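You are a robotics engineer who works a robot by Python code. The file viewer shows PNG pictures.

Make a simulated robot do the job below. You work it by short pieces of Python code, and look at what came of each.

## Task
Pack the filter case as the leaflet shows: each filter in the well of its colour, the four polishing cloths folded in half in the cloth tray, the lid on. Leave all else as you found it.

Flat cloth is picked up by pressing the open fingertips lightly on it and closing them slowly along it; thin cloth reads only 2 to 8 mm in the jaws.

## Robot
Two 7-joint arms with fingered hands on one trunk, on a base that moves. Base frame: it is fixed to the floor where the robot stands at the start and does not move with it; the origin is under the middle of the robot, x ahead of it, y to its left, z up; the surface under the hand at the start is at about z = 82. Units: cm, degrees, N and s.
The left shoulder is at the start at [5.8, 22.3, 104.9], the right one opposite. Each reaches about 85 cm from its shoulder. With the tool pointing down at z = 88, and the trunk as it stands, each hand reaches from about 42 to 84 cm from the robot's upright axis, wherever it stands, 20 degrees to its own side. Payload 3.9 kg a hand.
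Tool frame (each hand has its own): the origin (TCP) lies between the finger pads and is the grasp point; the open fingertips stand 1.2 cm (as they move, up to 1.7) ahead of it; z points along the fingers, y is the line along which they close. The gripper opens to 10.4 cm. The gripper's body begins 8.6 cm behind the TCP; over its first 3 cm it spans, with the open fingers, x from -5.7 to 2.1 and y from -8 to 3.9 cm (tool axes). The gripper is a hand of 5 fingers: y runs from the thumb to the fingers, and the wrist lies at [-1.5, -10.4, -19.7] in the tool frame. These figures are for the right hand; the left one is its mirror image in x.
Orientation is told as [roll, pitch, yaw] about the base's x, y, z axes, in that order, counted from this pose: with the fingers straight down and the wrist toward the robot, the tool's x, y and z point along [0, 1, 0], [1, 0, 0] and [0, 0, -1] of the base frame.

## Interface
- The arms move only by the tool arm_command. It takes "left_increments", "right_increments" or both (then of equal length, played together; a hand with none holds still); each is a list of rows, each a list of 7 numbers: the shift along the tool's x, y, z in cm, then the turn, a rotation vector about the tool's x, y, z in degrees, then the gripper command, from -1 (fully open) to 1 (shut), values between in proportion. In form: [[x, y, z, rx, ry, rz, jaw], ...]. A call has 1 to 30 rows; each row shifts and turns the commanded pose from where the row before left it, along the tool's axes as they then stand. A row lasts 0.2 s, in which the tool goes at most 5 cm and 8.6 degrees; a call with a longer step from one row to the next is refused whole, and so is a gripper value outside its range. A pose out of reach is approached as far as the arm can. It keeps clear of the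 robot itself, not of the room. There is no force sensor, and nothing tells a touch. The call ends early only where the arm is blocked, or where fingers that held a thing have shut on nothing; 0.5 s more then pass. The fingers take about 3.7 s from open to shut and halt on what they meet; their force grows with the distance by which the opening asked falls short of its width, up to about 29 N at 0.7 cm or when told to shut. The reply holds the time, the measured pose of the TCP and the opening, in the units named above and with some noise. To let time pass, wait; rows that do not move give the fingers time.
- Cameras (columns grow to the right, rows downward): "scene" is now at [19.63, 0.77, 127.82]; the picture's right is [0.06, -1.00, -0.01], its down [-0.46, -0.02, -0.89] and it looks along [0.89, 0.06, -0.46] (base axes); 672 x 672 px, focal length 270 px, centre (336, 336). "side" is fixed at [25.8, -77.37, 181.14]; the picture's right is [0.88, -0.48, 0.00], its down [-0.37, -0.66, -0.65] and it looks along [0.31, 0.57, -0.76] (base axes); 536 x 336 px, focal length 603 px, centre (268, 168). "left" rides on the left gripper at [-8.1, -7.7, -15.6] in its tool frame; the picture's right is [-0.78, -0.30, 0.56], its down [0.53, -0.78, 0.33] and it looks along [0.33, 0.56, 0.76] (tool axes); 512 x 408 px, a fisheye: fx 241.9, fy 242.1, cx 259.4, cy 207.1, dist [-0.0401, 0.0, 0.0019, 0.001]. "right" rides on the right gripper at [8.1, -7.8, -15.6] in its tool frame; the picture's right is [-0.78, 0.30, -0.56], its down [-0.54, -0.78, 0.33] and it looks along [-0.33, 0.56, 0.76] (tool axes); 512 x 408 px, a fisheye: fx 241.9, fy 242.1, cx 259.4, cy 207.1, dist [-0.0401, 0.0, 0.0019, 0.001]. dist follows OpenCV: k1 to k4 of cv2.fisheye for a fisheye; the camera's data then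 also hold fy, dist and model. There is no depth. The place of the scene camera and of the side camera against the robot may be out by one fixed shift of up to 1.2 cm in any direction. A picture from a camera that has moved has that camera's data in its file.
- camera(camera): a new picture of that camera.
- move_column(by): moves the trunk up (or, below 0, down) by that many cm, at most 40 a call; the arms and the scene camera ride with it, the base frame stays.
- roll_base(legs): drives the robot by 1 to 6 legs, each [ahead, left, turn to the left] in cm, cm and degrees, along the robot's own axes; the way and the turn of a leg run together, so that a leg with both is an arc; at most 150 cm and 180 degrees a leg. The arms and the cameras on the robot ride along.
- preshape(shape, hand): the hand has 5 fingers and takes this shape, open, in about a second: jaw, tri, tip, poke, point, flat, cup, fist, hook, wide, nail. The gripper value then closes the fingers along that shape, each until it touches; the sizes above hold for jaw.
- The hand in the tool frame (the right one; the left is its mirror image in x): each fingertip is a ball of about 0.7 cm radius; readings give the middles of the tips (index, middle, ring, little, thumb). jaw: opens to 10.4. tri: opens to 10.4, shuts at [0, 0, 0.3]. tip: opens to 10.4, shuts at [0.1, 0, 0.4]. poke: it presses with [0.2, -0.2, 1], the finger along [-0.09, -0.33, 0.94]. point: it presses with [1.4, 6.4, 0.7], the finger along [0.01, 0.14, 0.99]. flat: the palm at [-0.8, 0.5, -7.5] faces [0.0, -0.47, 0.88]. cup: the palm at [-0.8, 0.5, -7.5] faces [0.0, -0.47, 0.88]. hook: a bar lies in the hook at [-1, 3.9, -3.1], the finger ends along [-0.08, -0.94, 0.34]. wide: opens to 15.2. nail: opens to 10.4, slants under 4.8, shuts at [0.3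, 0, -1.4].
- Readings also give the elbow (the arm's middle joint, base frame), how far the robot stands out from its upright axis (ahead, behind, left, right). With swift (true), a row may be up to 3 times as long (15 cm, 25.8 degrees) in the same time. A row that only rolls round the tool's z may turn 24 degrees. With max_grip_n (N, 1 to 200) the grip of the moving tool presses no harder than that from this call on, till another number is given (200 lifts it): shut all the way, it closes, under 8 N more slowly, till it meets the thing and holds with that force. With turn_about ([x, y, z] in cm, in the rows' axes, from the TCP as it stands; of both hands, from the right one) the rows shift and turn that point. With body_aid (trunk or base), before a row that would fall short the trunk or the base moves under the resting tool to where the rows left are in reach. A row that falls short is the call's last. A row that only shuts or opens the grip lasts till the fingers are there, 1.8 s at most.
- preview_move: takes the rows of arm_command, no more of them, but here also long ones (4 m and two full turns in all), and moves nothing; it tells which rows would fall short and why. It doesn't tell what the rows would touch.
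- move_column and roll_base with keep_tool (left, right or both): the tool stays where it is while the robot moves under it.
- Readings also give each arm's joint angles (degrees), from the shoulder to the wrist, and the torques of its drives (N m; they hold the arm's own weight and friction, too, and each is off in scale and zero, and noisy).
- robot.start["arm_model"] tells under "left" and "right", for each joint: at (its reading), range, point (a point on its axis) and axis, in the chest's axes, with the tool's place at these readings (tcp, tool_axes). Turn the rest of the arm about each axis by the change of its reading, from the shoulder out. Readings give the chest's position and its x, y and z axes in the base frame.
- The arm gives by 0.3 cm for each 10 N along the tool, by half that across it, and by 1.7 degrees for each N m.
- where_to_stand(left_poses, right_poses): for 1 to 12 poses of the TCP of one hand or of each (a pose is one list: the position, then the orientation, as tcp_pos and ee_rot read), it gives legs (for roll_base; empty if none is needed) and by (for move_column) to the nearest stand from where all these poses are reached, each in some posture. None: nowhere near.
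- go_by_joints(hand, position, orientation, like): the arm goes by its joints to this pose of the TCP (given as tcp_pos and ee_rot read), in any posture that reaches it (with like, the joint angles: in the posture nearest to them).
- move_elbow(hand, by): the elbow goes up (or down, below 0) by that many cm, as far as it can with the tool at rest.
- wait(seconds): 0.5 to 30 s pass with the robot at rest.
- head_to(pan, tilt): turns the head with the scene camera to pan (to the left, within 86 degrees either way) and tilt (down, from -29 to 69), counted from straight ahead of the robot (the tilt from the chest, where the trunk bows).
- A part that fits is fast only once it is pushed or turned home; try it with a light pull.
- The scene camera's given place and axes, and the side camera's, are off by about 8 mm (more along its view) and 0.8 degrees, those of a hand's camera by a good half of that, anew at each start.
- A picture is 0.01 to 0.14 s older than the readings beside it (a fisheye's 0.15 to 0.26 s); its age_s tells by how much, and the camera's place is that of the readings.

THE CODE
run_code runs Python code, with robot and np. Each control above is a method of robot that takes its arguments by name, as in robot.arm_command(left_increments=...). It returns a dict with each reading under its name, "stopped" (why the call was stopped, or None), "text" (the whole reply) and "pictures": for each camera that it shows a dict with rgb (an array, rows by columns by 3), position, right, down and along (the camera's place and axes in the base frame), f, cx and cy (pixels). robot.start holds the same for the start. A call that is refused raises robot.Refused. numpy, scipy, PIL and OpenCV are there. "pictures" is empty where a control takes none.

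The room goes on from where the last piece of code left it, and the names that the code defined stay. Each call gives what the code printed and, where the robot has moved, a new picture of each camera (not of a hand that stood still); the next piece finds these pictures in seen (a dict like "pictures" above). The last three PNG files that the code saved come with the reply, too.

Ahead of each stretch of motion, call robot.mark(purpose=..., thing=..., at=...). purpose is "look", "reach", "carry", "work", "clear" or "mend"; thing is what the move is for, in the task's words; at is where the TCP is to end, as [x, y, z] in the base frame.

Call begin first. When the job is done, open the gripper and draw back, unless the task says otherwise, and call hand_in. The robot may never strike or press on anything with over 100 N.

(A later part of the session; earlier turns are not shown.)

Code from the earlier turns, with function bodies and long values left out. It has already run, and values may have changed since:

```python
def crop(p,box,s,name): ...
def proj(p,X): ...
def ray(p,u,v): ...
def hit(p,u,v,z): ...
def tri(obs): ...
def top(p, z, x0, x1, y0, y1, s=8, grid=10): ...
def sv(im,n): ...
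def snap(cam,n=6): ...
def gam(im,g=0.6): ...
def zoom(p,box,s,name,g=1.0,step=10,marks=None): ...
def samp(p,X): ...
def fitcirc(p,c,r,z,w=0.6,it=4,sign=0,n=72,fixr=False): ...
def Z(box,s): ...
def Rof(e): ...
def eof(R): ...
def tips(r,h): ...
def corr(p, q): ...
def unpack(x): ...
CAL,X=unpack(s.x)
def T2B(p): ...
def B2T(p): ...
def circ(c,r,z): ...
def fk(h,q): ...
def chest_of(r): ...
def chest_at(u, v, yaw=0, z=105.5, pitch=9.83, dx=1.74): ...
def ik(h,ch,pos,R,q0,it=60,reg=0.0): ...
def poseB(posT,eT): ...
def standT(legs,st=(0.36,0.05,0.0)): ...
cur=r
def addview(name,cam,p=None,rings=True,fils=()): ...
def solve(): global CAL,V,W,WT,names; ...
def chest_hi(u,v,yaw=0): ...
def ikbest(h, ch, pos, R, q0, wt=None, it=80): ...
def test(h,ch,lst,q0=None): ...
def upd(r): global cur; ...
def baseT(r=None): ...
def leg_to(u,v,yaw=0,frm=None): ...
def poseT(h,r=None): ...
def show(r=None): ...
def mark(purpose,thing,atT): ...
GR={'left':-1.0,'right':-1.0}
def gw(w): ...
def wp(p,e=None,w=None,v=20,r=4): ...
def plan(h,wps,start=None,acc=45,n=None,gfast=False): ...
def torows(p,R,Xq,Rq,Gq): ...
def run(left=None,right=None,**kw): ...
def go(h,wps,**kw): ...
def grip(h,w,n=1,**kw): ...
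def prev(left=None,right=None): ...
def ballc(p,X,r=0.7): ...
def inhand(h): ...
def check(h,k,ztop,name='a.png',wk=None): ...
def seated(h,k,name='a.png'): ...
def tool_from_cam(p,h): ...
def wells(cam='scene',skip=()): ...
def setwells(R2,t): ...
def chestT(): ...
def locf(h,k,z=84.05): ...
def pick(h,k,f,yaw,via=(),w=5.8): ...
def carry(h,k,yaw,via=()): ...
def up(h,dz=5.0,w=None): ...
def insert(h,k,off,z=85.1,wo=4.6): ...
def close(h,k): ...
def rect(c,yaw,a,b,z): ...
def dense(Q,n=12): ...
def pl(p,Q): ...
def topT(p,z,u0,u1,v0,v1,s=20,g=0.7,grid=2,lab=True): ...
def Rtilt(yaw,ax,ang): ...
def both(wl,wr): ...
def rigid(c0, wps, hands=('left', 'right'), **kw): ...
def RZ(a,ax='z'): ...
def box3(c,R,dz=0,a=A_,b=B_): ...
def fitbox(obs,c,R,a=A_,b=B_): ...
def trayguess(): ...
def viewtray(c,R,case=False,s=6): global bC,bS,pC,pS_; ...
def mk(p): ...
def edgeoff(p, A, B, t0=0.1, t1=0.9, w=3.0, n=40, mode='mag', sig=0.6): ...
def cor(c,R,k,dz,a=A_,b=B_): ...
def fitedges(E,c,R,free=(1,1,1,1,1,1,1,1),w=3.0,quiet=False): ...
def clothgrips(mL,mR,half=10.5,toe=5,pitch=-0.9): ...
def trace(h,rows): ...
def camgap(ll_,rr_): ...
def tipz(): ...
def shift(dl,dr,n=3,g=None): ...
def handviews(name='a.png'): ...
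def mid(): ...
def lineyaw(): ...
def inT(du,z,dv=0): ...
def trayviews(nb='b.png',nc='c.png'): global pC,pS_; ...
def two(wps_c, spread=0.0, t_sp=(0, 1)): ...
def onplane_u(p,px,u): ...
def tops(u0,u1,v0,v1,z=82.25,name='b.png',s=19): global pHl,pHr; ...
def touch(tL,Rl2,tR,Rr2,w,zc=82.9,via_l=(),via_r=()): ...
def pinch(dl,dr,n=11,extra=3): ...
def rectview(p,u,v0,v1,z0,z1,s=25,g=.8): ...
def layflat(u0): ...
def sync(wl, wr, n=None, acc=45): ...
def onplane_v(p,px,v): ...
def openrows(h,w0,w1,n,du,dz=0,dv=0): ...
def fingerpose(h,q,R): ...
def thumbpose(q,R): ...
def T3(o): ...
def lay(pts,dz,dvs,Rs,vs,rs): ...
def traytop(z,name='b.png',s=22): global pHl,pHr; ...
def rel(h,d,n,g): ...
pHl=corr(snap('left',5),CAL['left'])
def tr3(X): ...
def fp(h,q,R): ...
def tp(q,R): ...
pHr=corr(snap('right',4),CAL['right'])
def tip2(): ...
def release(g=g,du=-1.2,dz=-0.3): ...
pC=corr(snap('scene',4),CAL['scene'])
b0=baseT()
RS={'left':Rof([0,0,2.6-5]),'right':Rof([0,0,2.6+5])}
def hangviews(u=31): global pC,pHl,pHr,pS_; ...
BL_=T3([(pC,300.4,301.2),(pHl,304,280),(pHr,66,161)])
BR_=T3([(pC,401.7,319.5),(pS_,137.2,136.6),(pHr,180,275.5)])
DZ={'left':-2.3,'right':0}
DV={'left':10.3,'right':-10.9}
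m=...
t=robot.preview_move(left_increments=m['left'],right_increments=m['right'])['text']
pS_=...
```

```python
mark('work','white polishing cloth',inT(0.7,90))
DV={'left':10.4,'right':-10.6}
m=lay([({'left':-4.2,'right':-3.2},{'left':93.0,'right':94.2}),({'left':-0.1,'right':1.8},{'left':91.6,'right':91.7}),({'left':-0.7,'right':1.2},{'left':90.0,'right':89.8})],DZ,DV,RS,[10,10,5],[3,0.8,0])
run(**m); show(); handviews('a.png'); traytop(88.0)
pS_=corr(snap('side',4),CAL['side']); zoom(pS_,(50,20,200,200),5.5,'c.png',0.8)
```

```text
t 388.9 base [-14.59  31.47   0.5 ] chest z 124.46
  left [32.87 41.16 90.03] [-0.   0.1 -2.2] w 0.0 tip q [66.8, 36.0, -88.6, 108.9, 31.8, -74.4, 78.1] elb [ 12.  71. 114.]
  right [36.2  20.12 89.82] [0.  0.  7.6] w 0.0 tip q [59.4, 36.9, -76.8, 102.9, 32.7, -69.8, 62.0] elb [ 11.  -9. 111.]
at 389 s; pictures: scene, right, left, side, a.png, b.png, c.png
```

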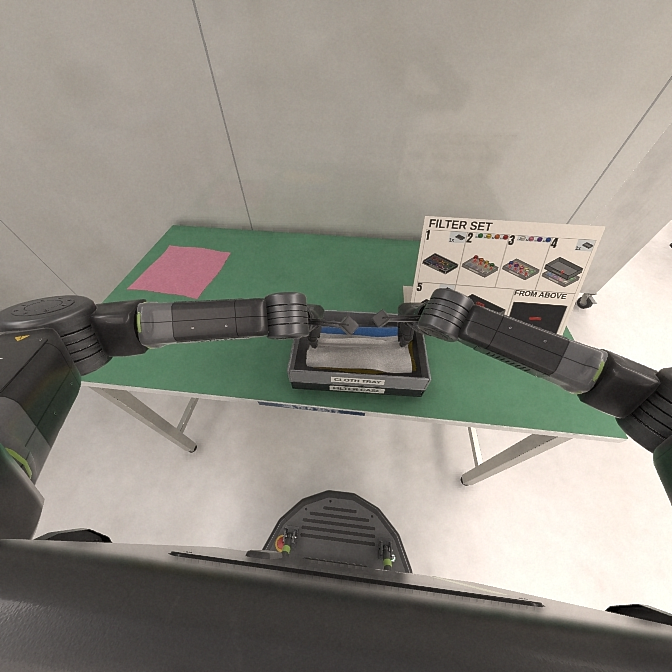

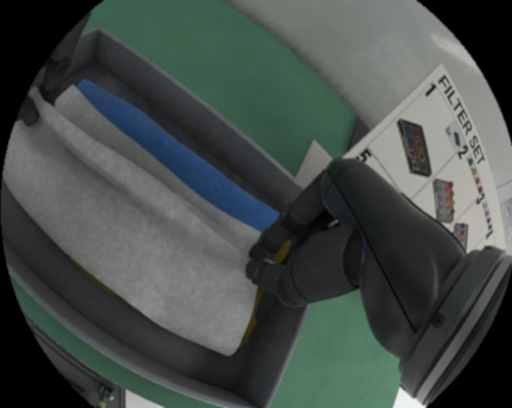

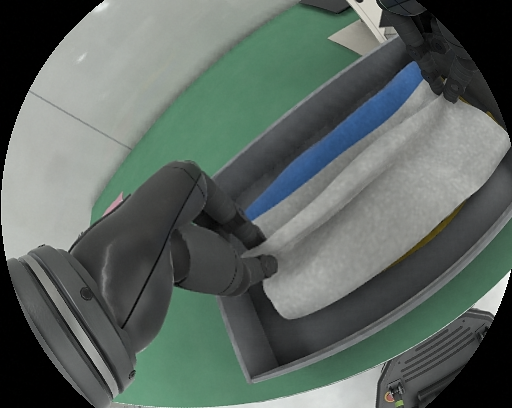

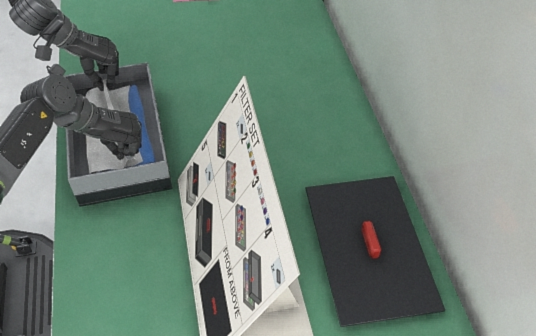

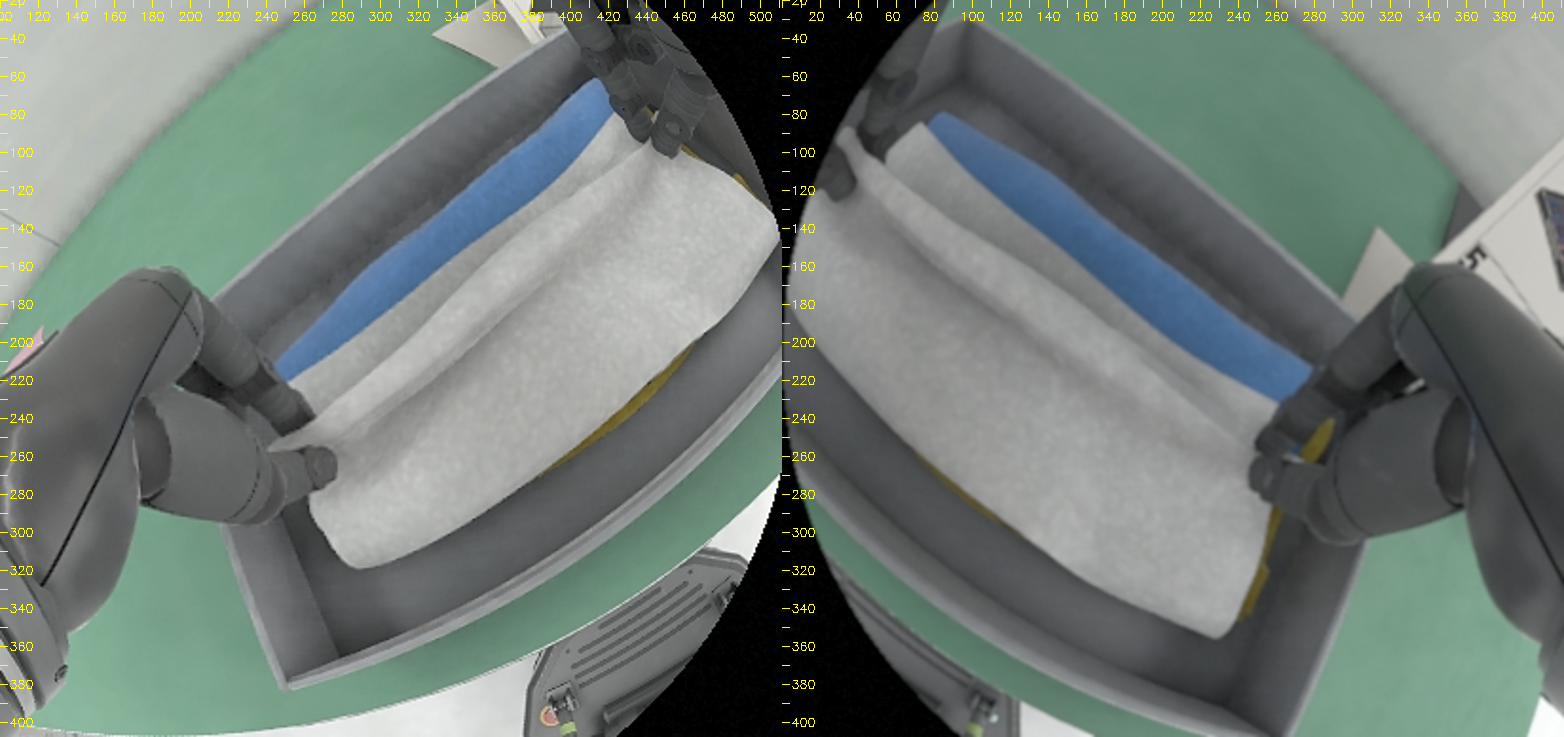

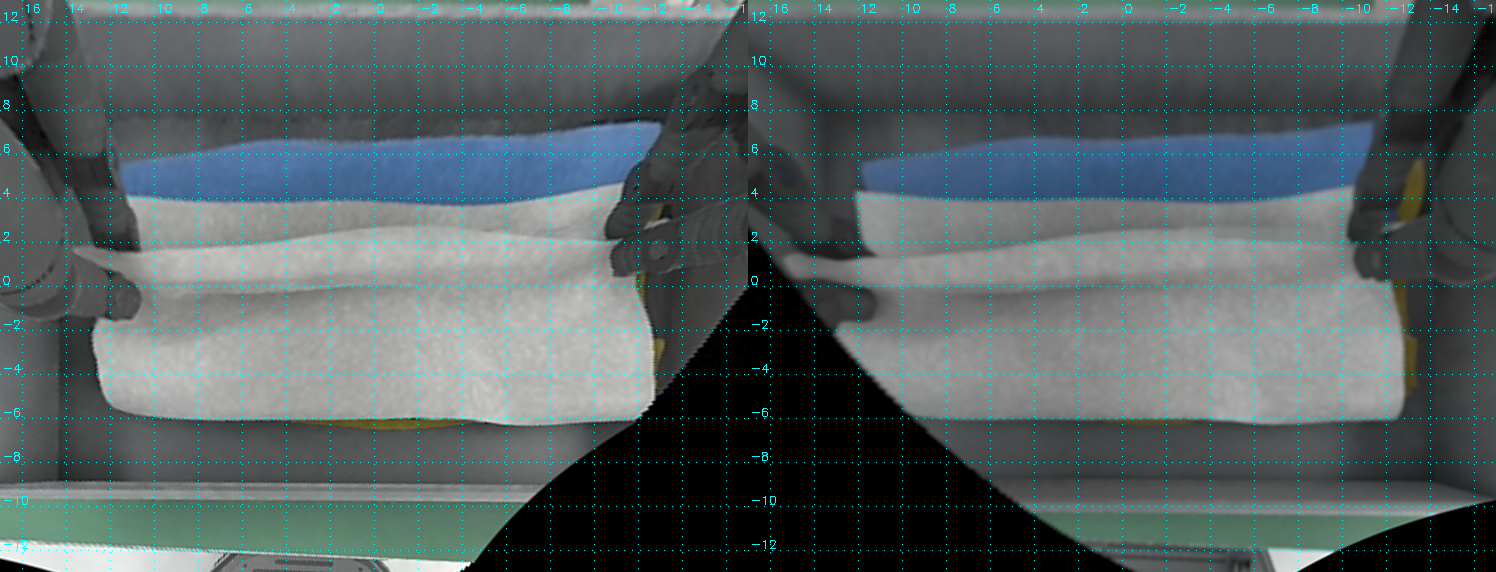

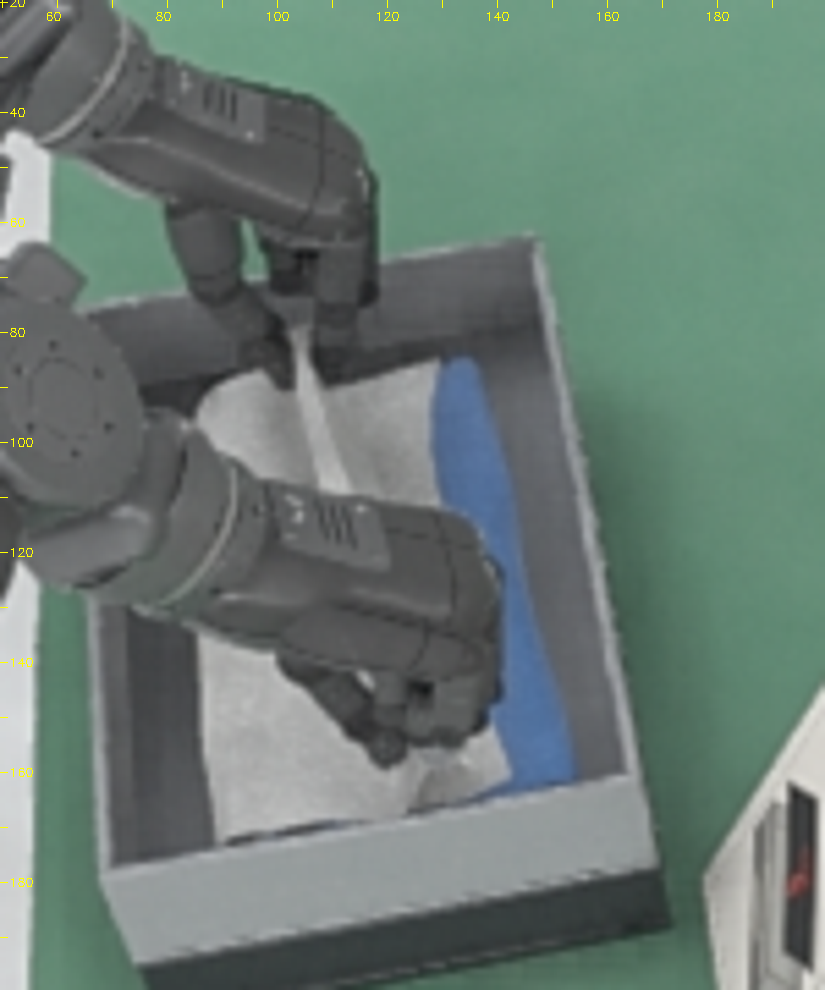

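```python
mark('clear','white polishing cloth',inT(2.3,96.5))
release(g=gw(4.0),du=1.3,dz=-0.1); handviews('a.png'); traytop(88.2)
pS_=corr(snap('side',4),CAL['side']); zoom(pS_,(50,20,200,200),5.5,'c.png',0.8)
```

```text
t 391.7 base [-14.59  31.47   0.5 ] chest z 124.32
  left [34.89 41.25 96.99] [ 0.   0.1 -2.3] w 4.24 tip q [74.5, 36.1, -84.5, 109.4, 41.5, -78.5, 73.5] elb [ 13.  71. 117.]
  right [38.25 20.14 96.71] [0.1 0.  7.6] w 4.05 tip q [67.1, 36.3, -73.6, 102.8, 41.3, -75.1, 58.1] elb [ 13.  -9. 114.]
at 392 s; pictures: scene, right, left, side, a.png, b.png, c.png
```

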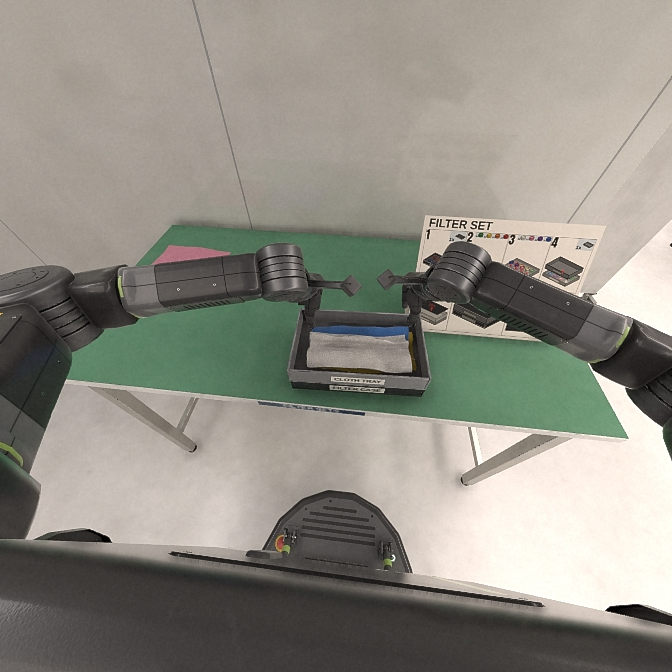

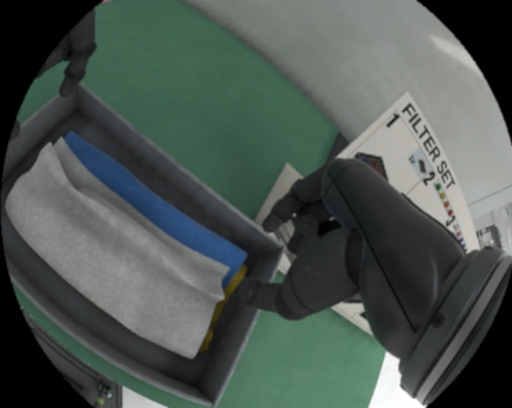

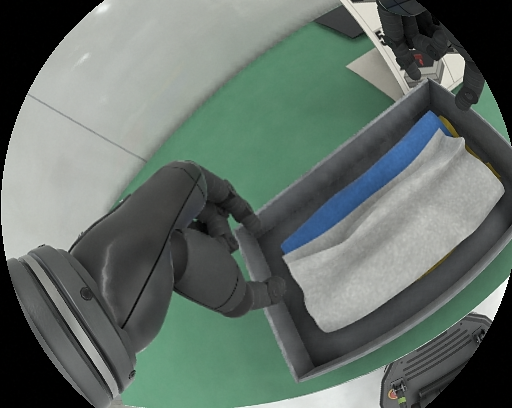

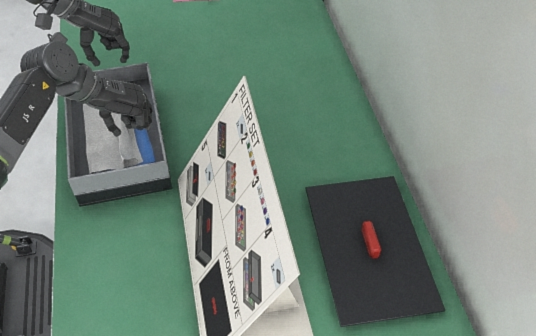

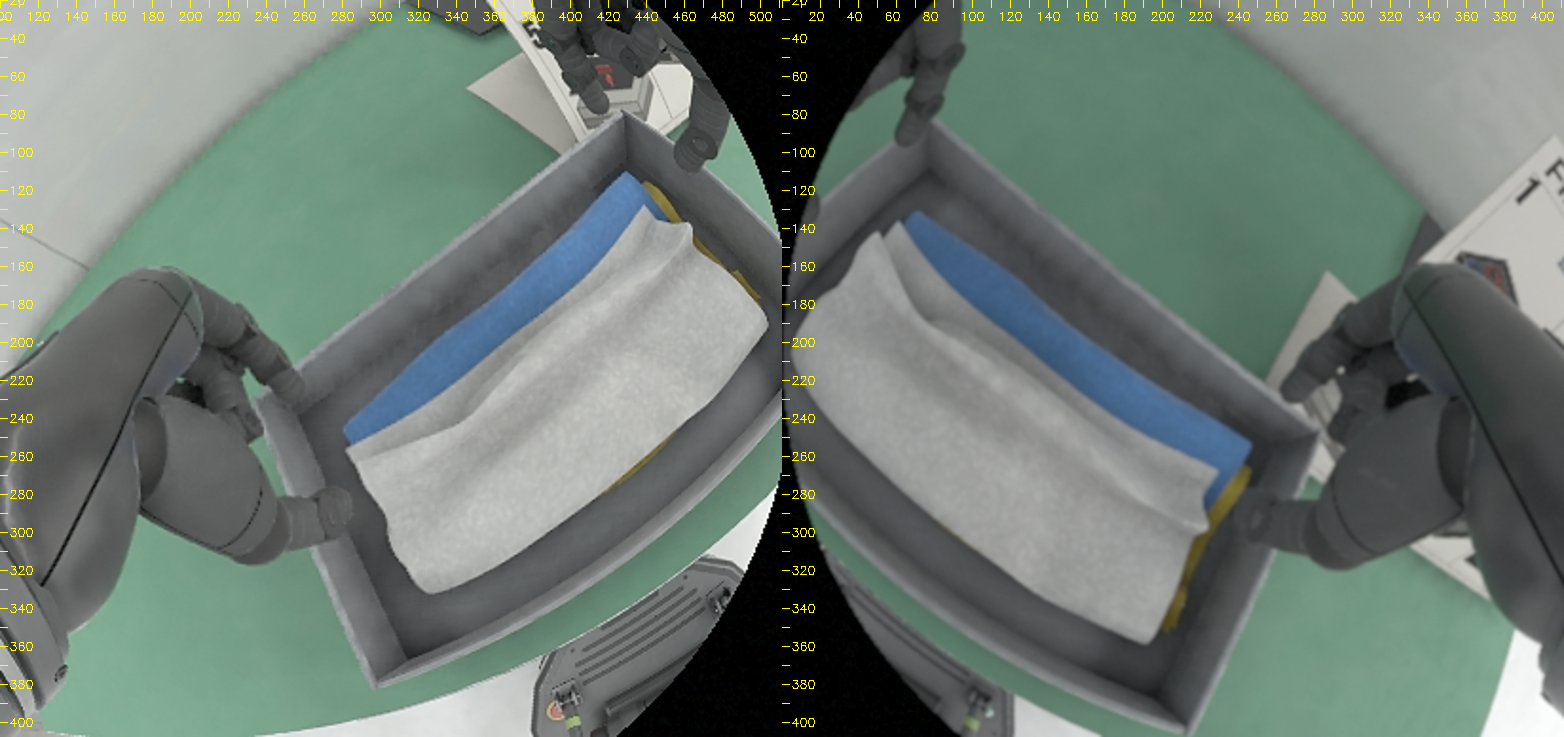

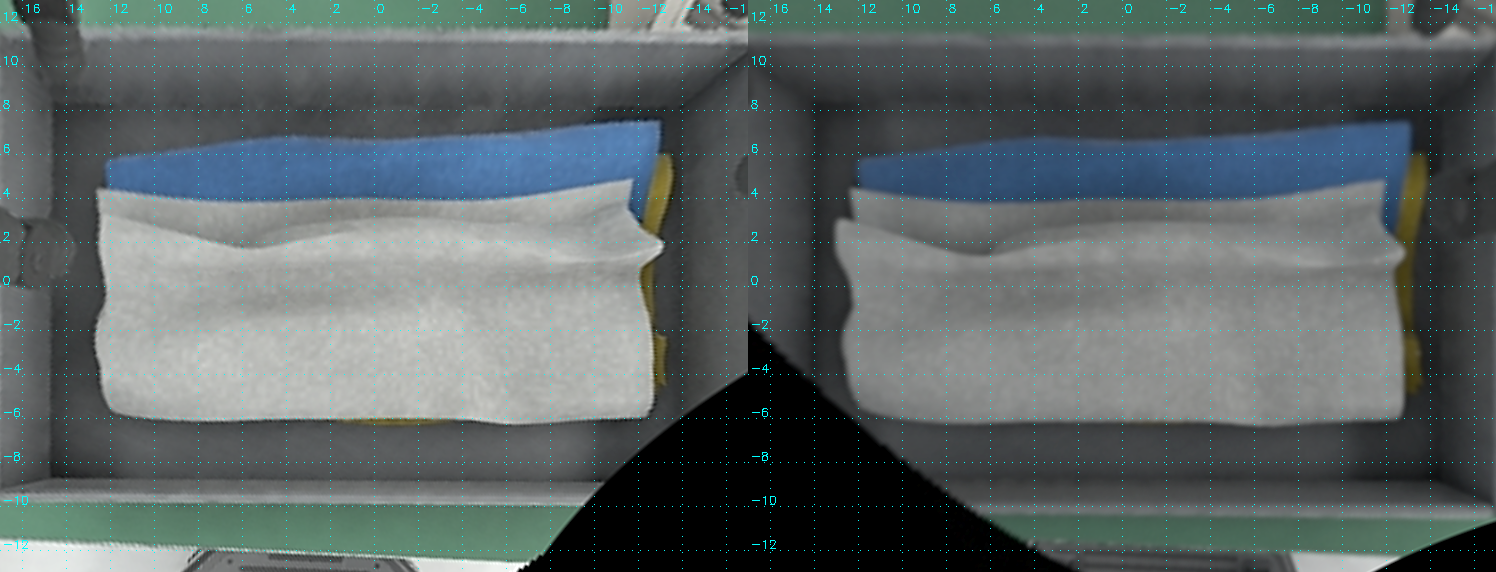

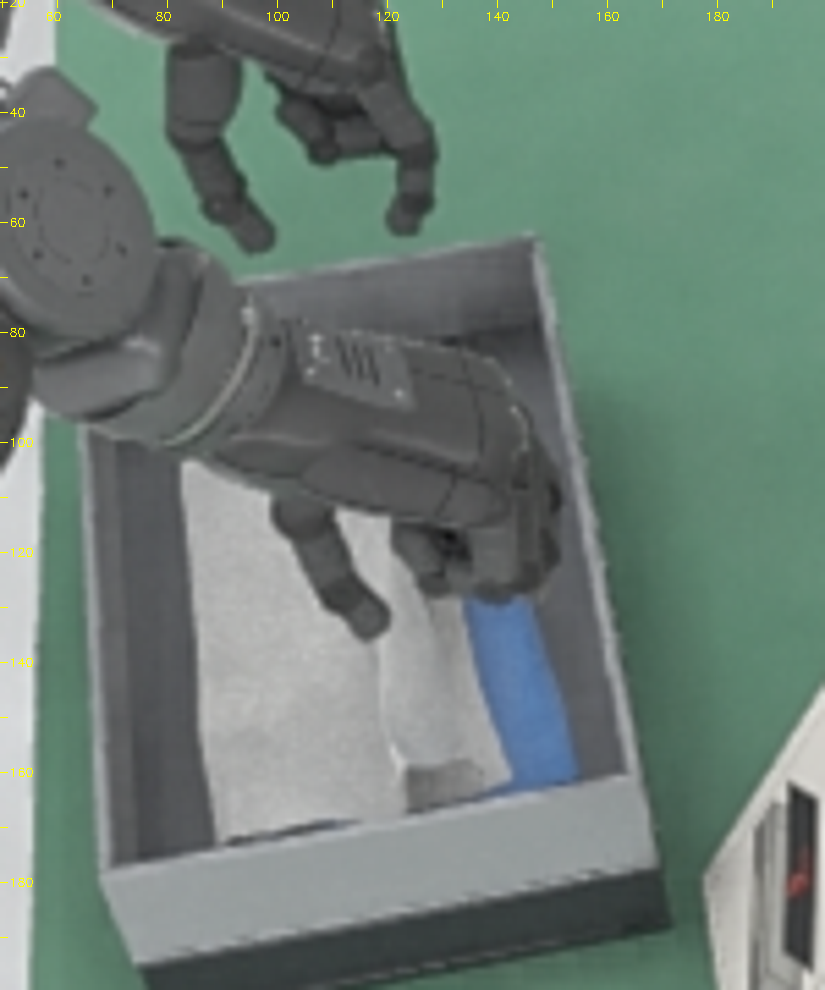

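```python
pHl=corr(snap('left',8),CAL['left']); pHr=corr(snap('right',8),CAL['right']); pC=corr(snap('scene',8),CAL['scene'])
def stretch(im,lo,hi): return np.clip((im.astype(float)-lo)/(hi-lo)*255,0,255).astype(np.uint8)
sv(stretch(zoom(pHl,(270,180,410,300),8,None,1.0),70,200),'a.png'); sv(stretch(zoom(pHr,(20,120,160,240),8,None,1.0),40,150),'b.png')
sv(stretch(zoom(pC,(295,315,425,380),9,None,1.0),40,200),'c.png')
T3([(pHl,286,263),(pHr,52,142),(pC,308,334)]); T3([(pHl,463.5,138),(pHr,223.5,298),(pS_,123,159)])
```

```text
[36.58 43.67 87.56] tray [ 3.47 12.9  87.56] [[-0.8, 2.2], [1.2, -0.1], [0.4, -0.2]]
[35.4  18.58 89.78] tray [  1.15 -12.11  89.78] [[0.8, -0.0], [-0.4, -0.7], [0.1, -0.0]]
at 392 s; pictures: a.png, b.png, c.png
```

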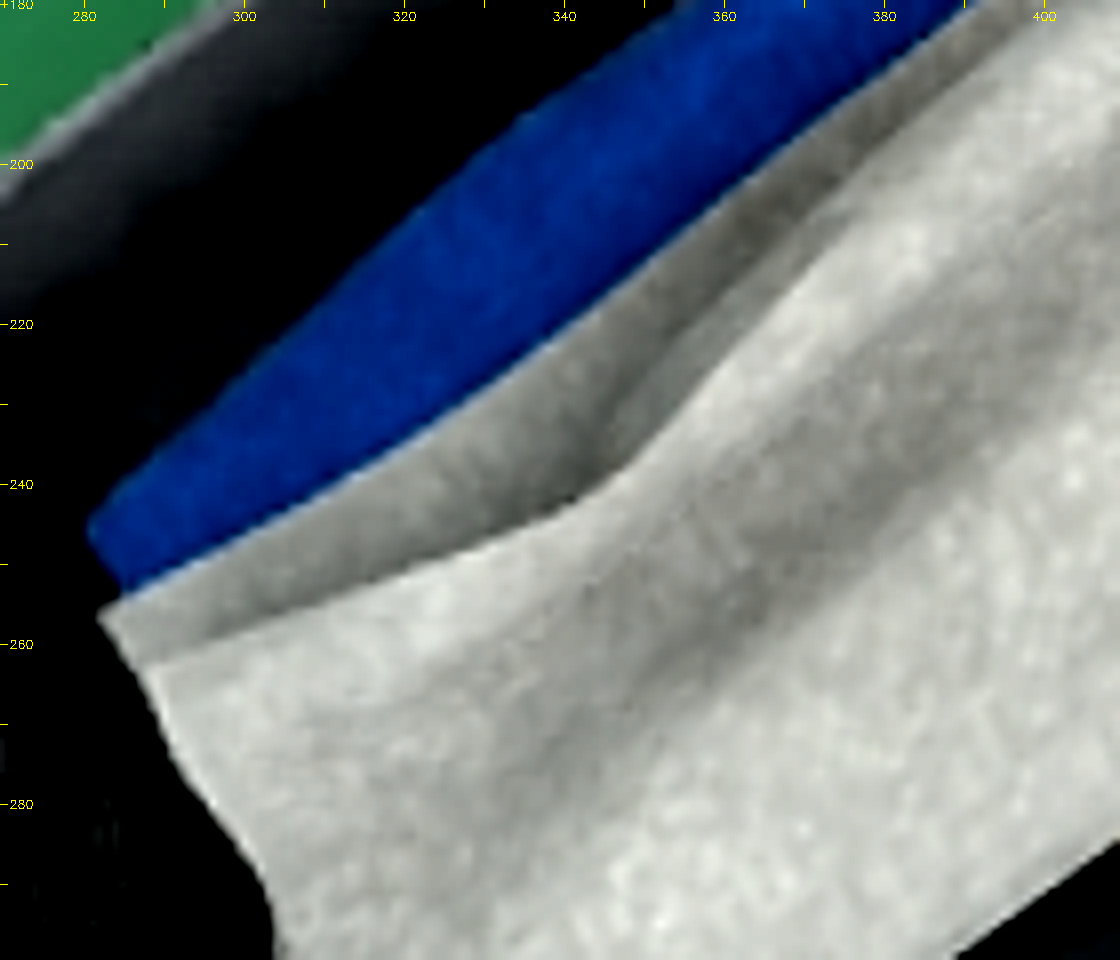

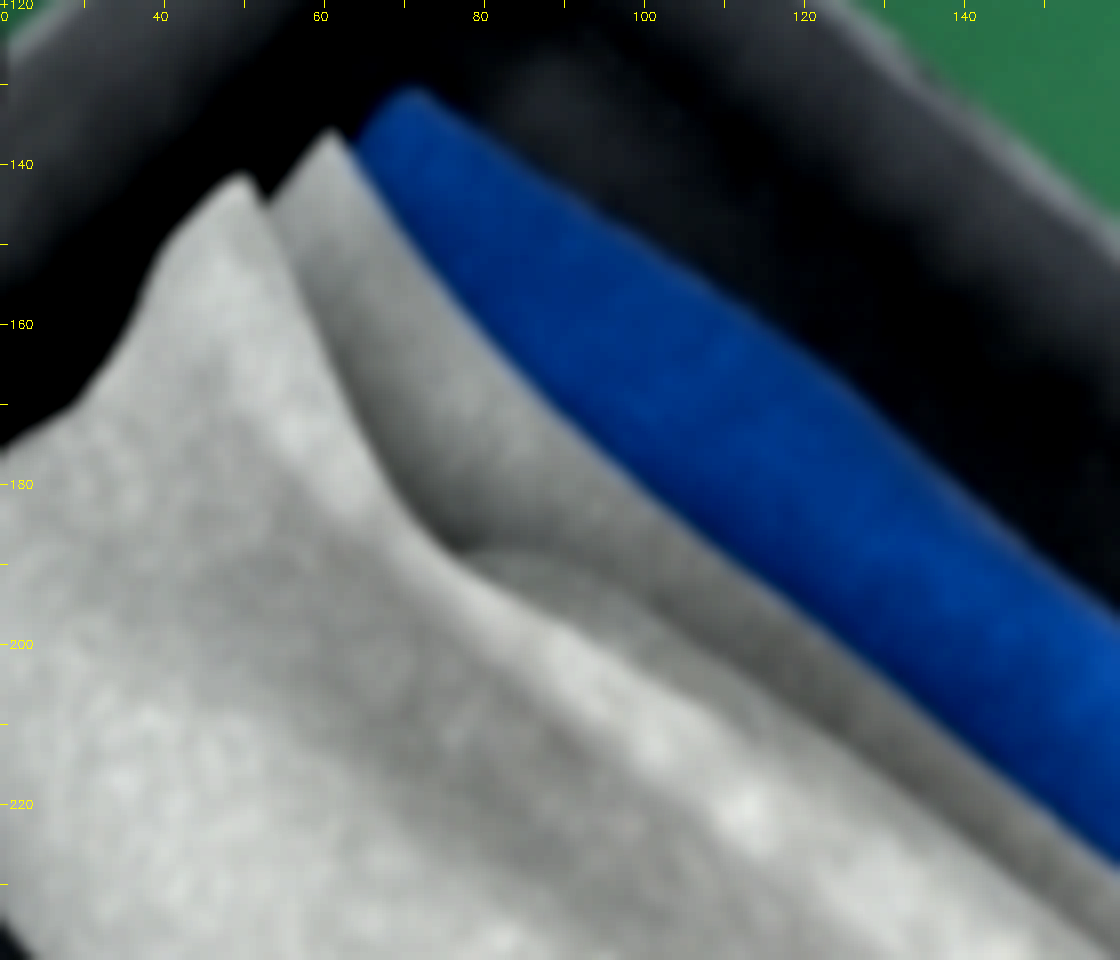

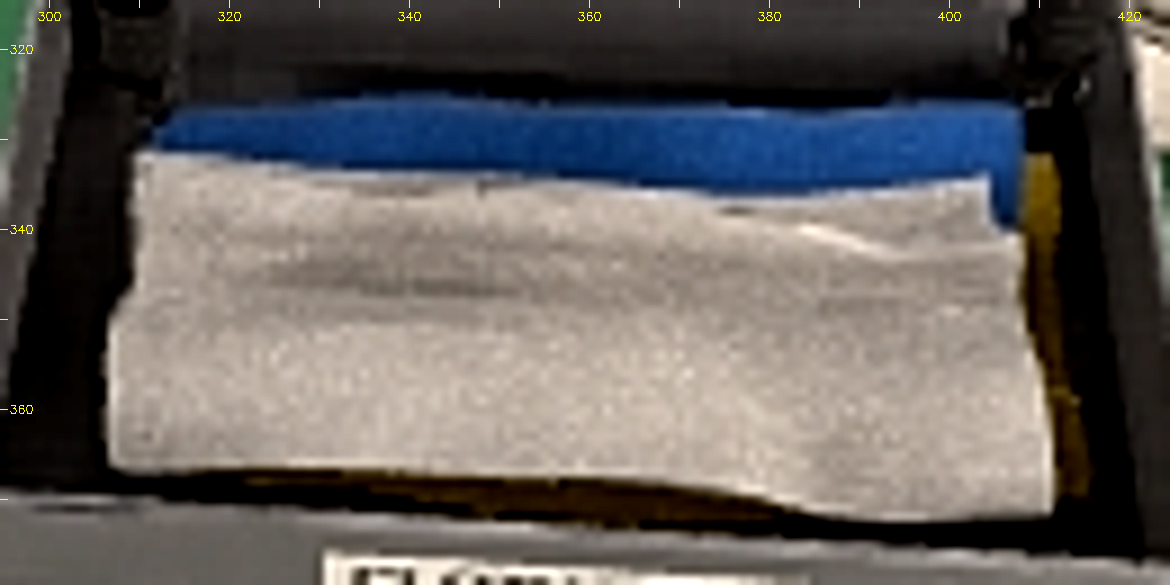

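```python
mark('work','white polishing cloth',inT(0.8,88.2,-10.5))
Rr0=Rof([0,0.5,2.6+2])
R_=plan('right',[wp(inT(0.3,91.5,-10.5),Rr0,v=12,r=1.2),wp(inT(0.15,88.0,-10.5),v=5)])
print(camgap([[0]*7],R_).min())
run(right=R_); print(tr3(B2T(tips(cur,'right'))[[0,4]]),cur['right_joint torques'])
run(right=rel('right',[0.85,0,0],4,gw(5.8))); print(tr3(B2T(tips(cur,'right'))[[0,4]]),cur['right_joint torques']); show()
traytop(88.0)
pS_=corr(snap('side',8),CAL['side']); sv(stretch(zoom(pS_,(75,70,150,120),13,None,1.0),60,230),'c.png'); handviews('a.png')
```

```text
6.2
[[  2.91 -10.43  87.72]
 [ -2.52 -10.57  87.78]] [12.56, 0.23, 5.79, 2.56, -0.54, 0.4, -0.06]
[[  2.58 -10.47  87.78]
 [ -0.44 -10.49  88.01]] [13.82, 0.4, 6.1, 2.74, -0.54, 0.42, -0.09]
t 395.0 base [-14.59  31.47   0.5 ] chest z 124.88
  left [34.89 41.24 96.95] [ 0.   0.1 -2.3] w 4.24 tip q [73.9, 36.0, -84.9, 108.9, 40.8, -78.0, 73.7] elb [ 13.  71. 117.]
  right [35.21 20.11 87.96] [0.1 0.6 4.6] w 3.56 tip q [56.5, 36.1, -77.3, 102.6, 29.1, -70.7, 66.0] elb [ 10.  -9. 110.]
at 396 s; pictures: scene, right, side, b.png, c.png, a.png
```

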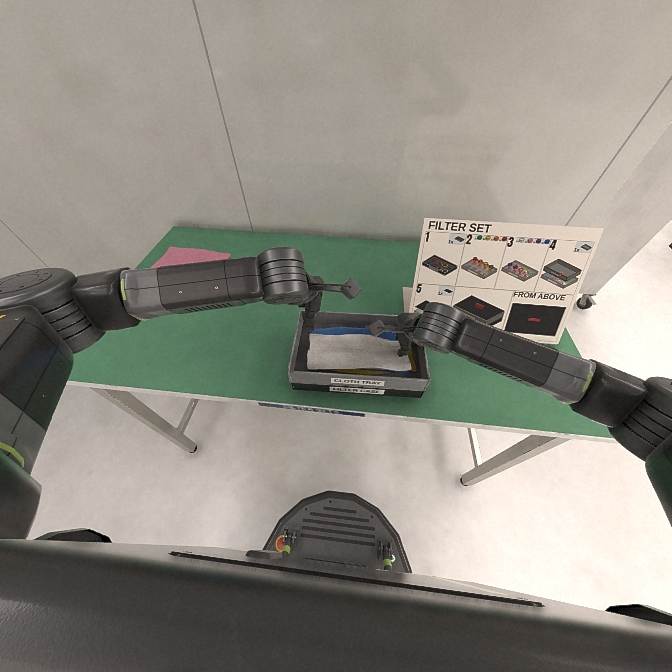

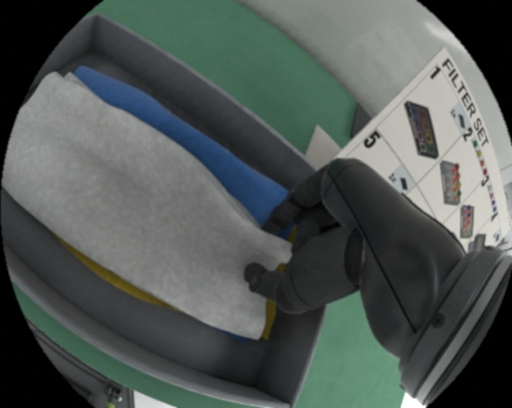

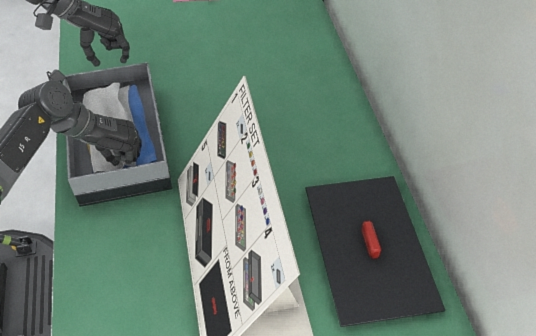

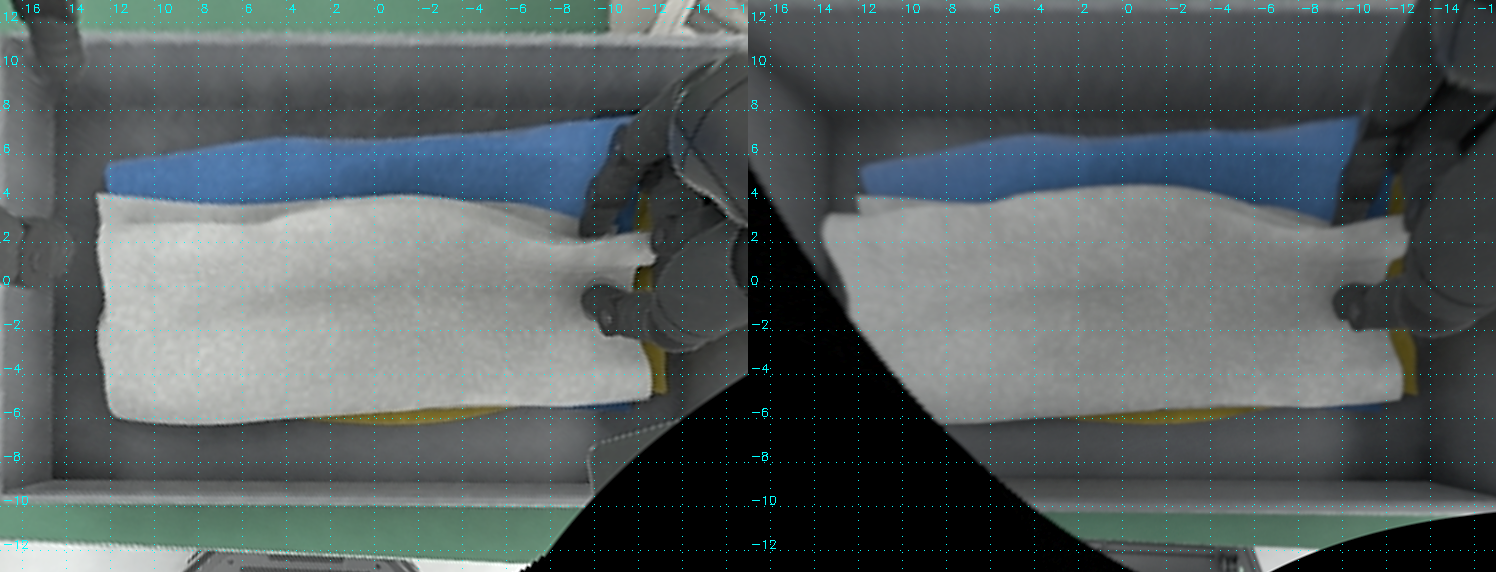

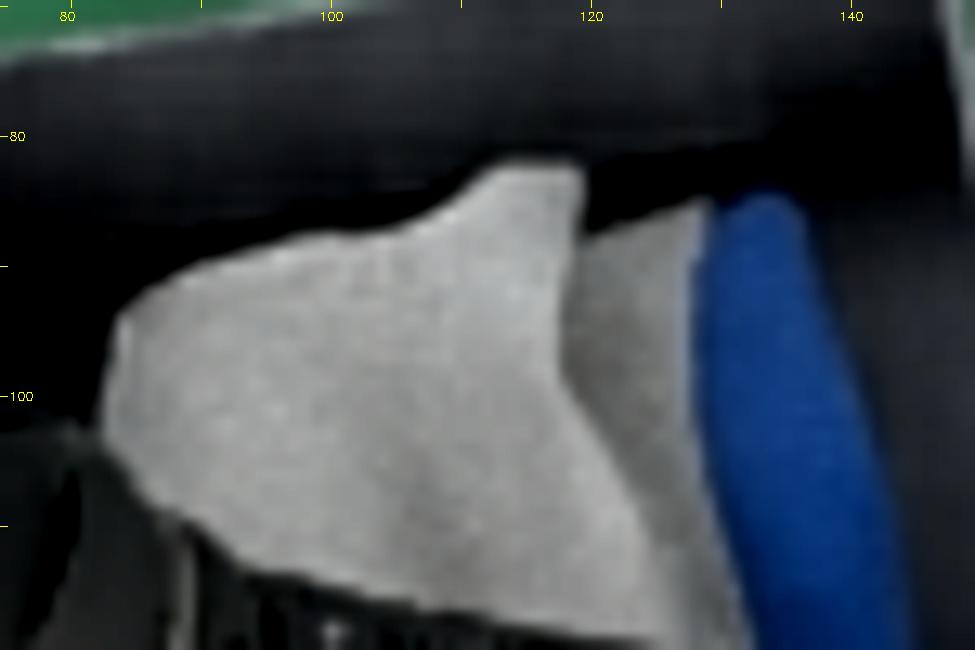

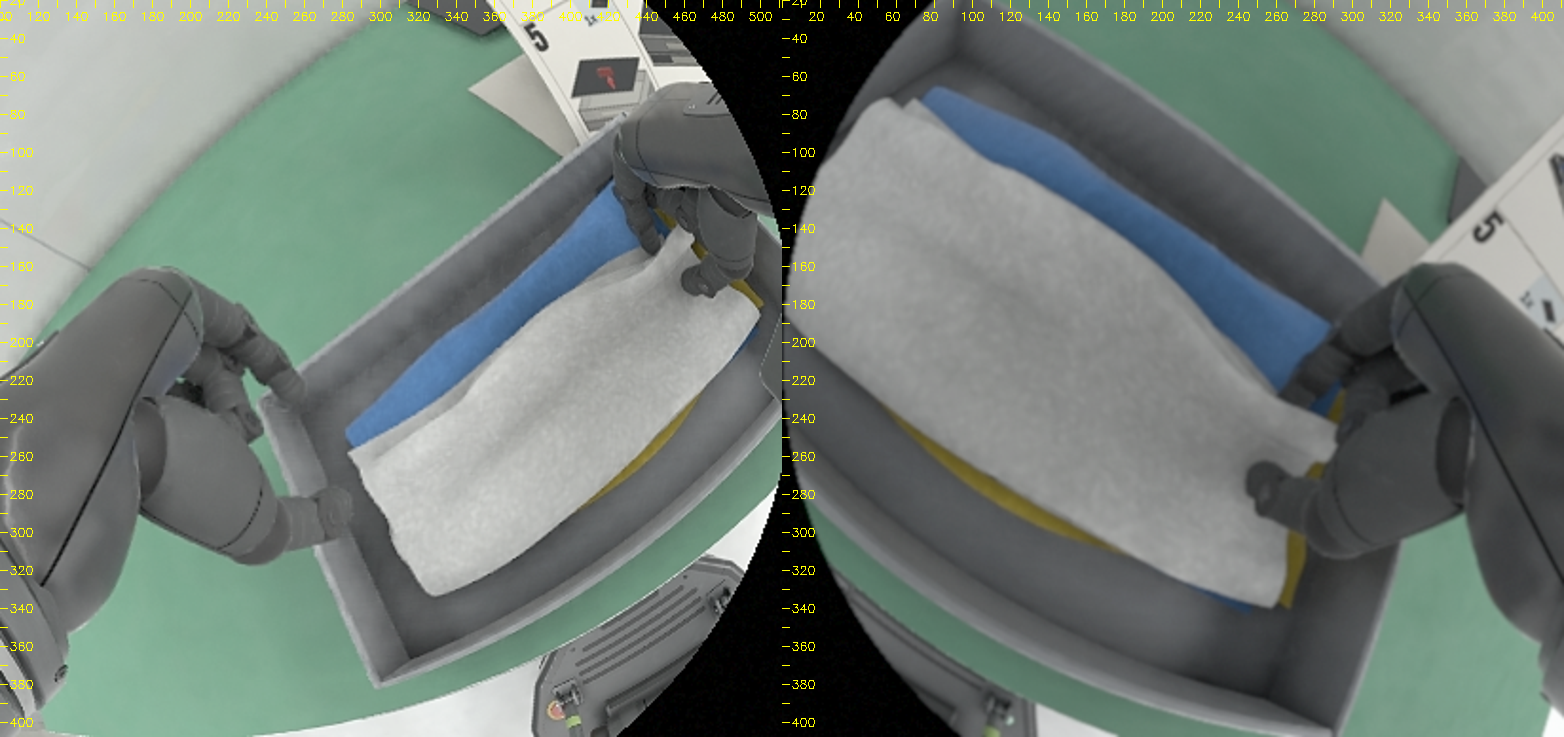

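```python
print(GR,gw(5.8)); upd(robot.wait(seconds=0.6)); show(); print(tr3(B2T(tips(cur,'right'))[[0,4]]),cur['right_fingertips'])
traytop(88.0); handviews('a.png')
```

```text
{'left': 0.23076923076923084, 'right': -0.11538461538461542} -0.11538461538461542
t 396.3 base [-14.59  31.47   0.5 ] chest z 124.88
  left [34.9  41.24 96.94] [ 0.   0.1 -2.3] w 4.24 tip q [73.9, 36.0, -84.9, 108.9, 40.8, -78.0, 73.7] elb [ 13.  71. 117.]
  right [35.22 20.14 87.99] [0.1 0.5 4.6] w 2.65 tip q [56.5, 36.1, -77.3, 102.6, 29.1, -70.7, 66.1] elb [ 10.  -9. 110.]
[[  3.07 -10.36  87.71]
 [ -0.78 -10.59  87.76]] [[0.11, 2.03, 0.26], [-0.84, -0.39, -5.04], [-2.52, -0.63, -5.79], [-3.56, -0.8, -6.33], [0.02, -1.82, 0.25]]
at 396 s; pictures: scene, side, b.png, a.png
```

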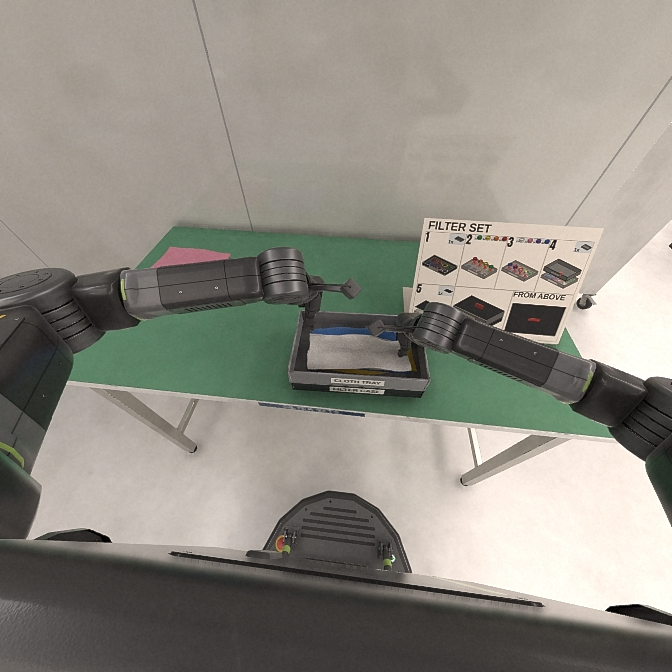

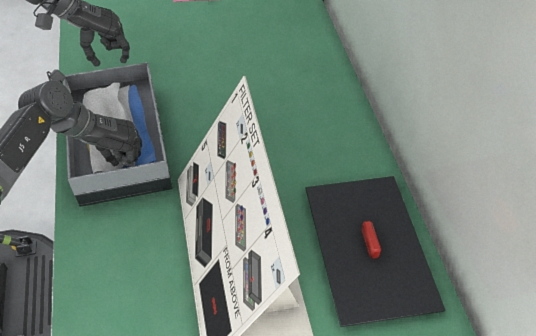

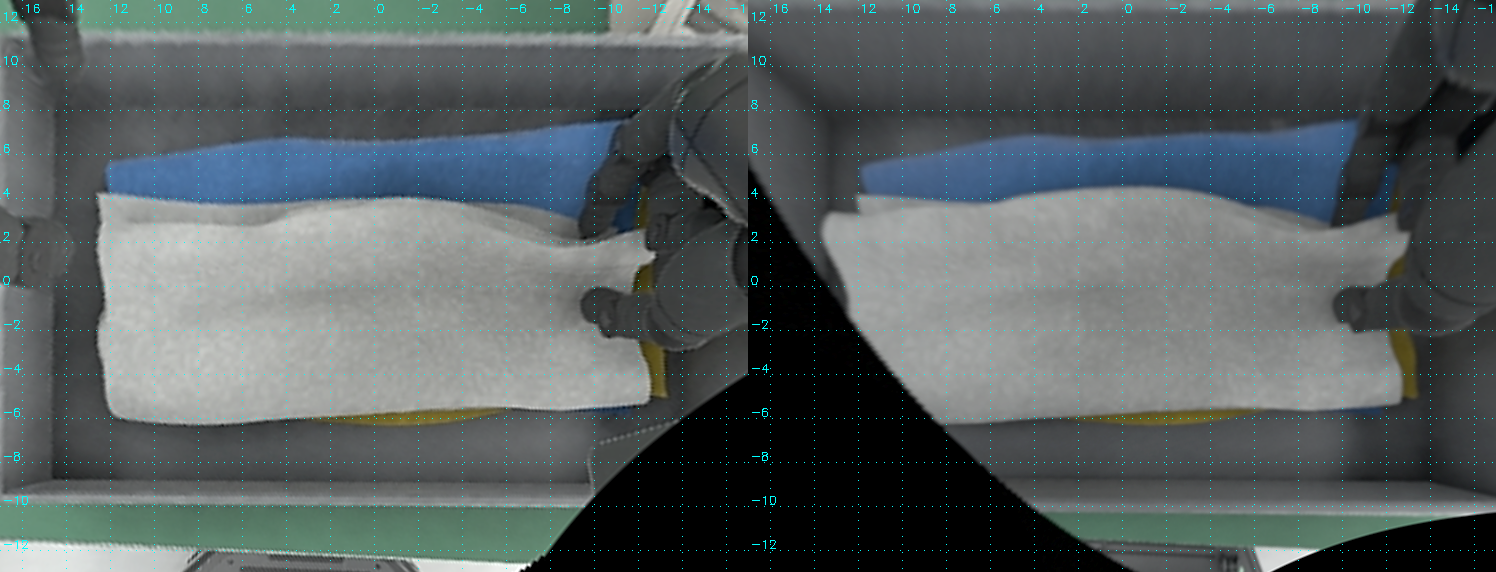

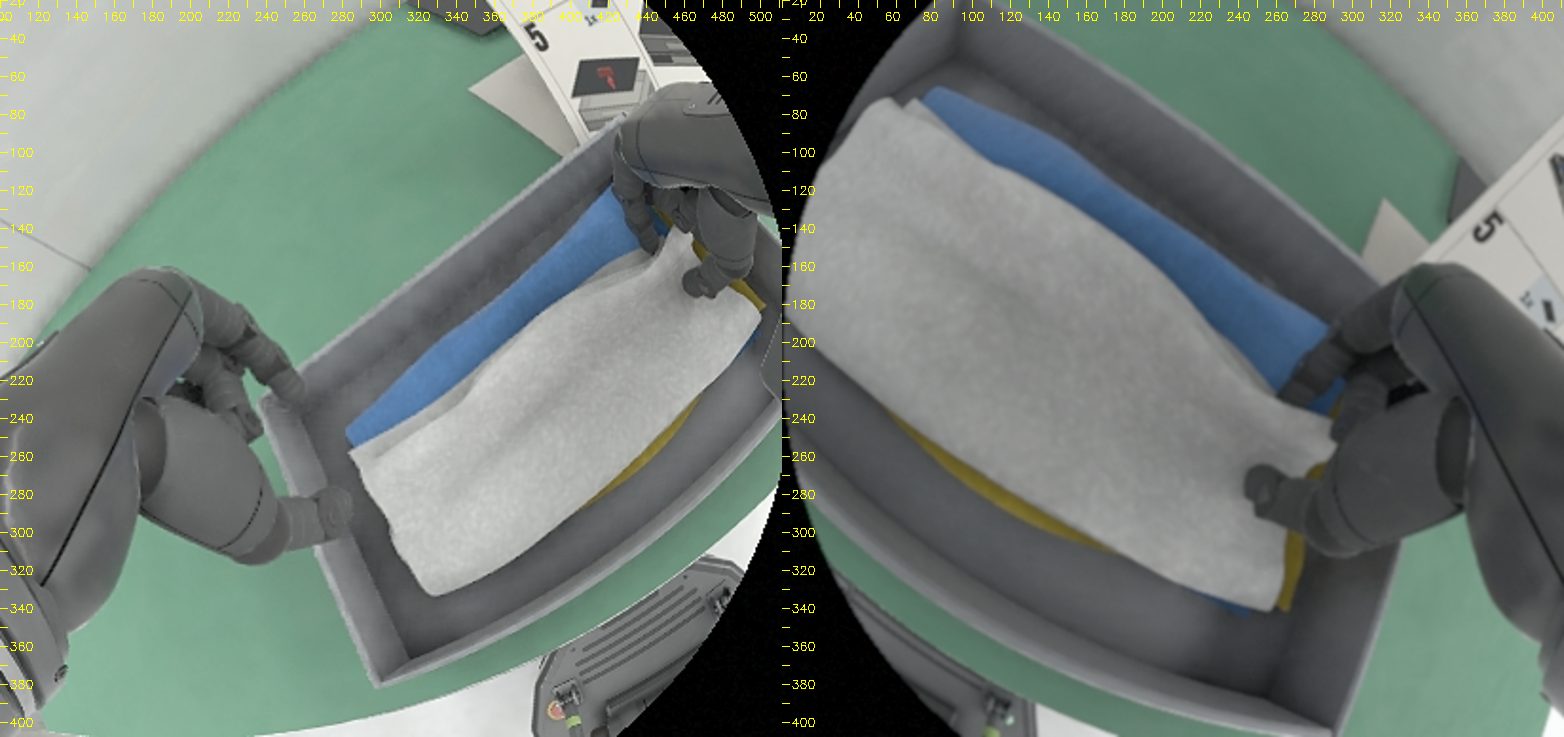

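```python
mark('mend','white polishing cloth',inT(1.0,88.1,-10.5))
run(right=rel('right',[0,0,0.08],8,gw(6.6))); print(tr3(B2T(tips(cur,'right'))[[0,4]]),cur['right_joint torques']); show()
traytop(88.0); handviews('a.png')
```

```text
[[  5.05 -10.5   87.64]
 [ -3.05 -10.71  87.83]] [13.54, 0.75, 6.29, 2.48, -0.55, 0.31, -0.07]
t 398.7 base [-14.59  31.47   0.5 ] chest z 124.88
  left [34.9  41.24 96.95] [ 0.   0.1 -2.3] w 4.24 tip q [73.9, 36.0, -84.9, 108.9, 40.8, -78.0, 73.7] elb [ 13.  71. 117.]
  right [35.2  20.11 88.07] [0.1 0.5 4.6] w 6.69 tip q [56.5, 36.2, -77.3, 102.7, 29.2, -70.8, 66.0] elb [ 10.  -9. 110.]
at 399 s; pictures: scene, right, side, b.png, a.png
```

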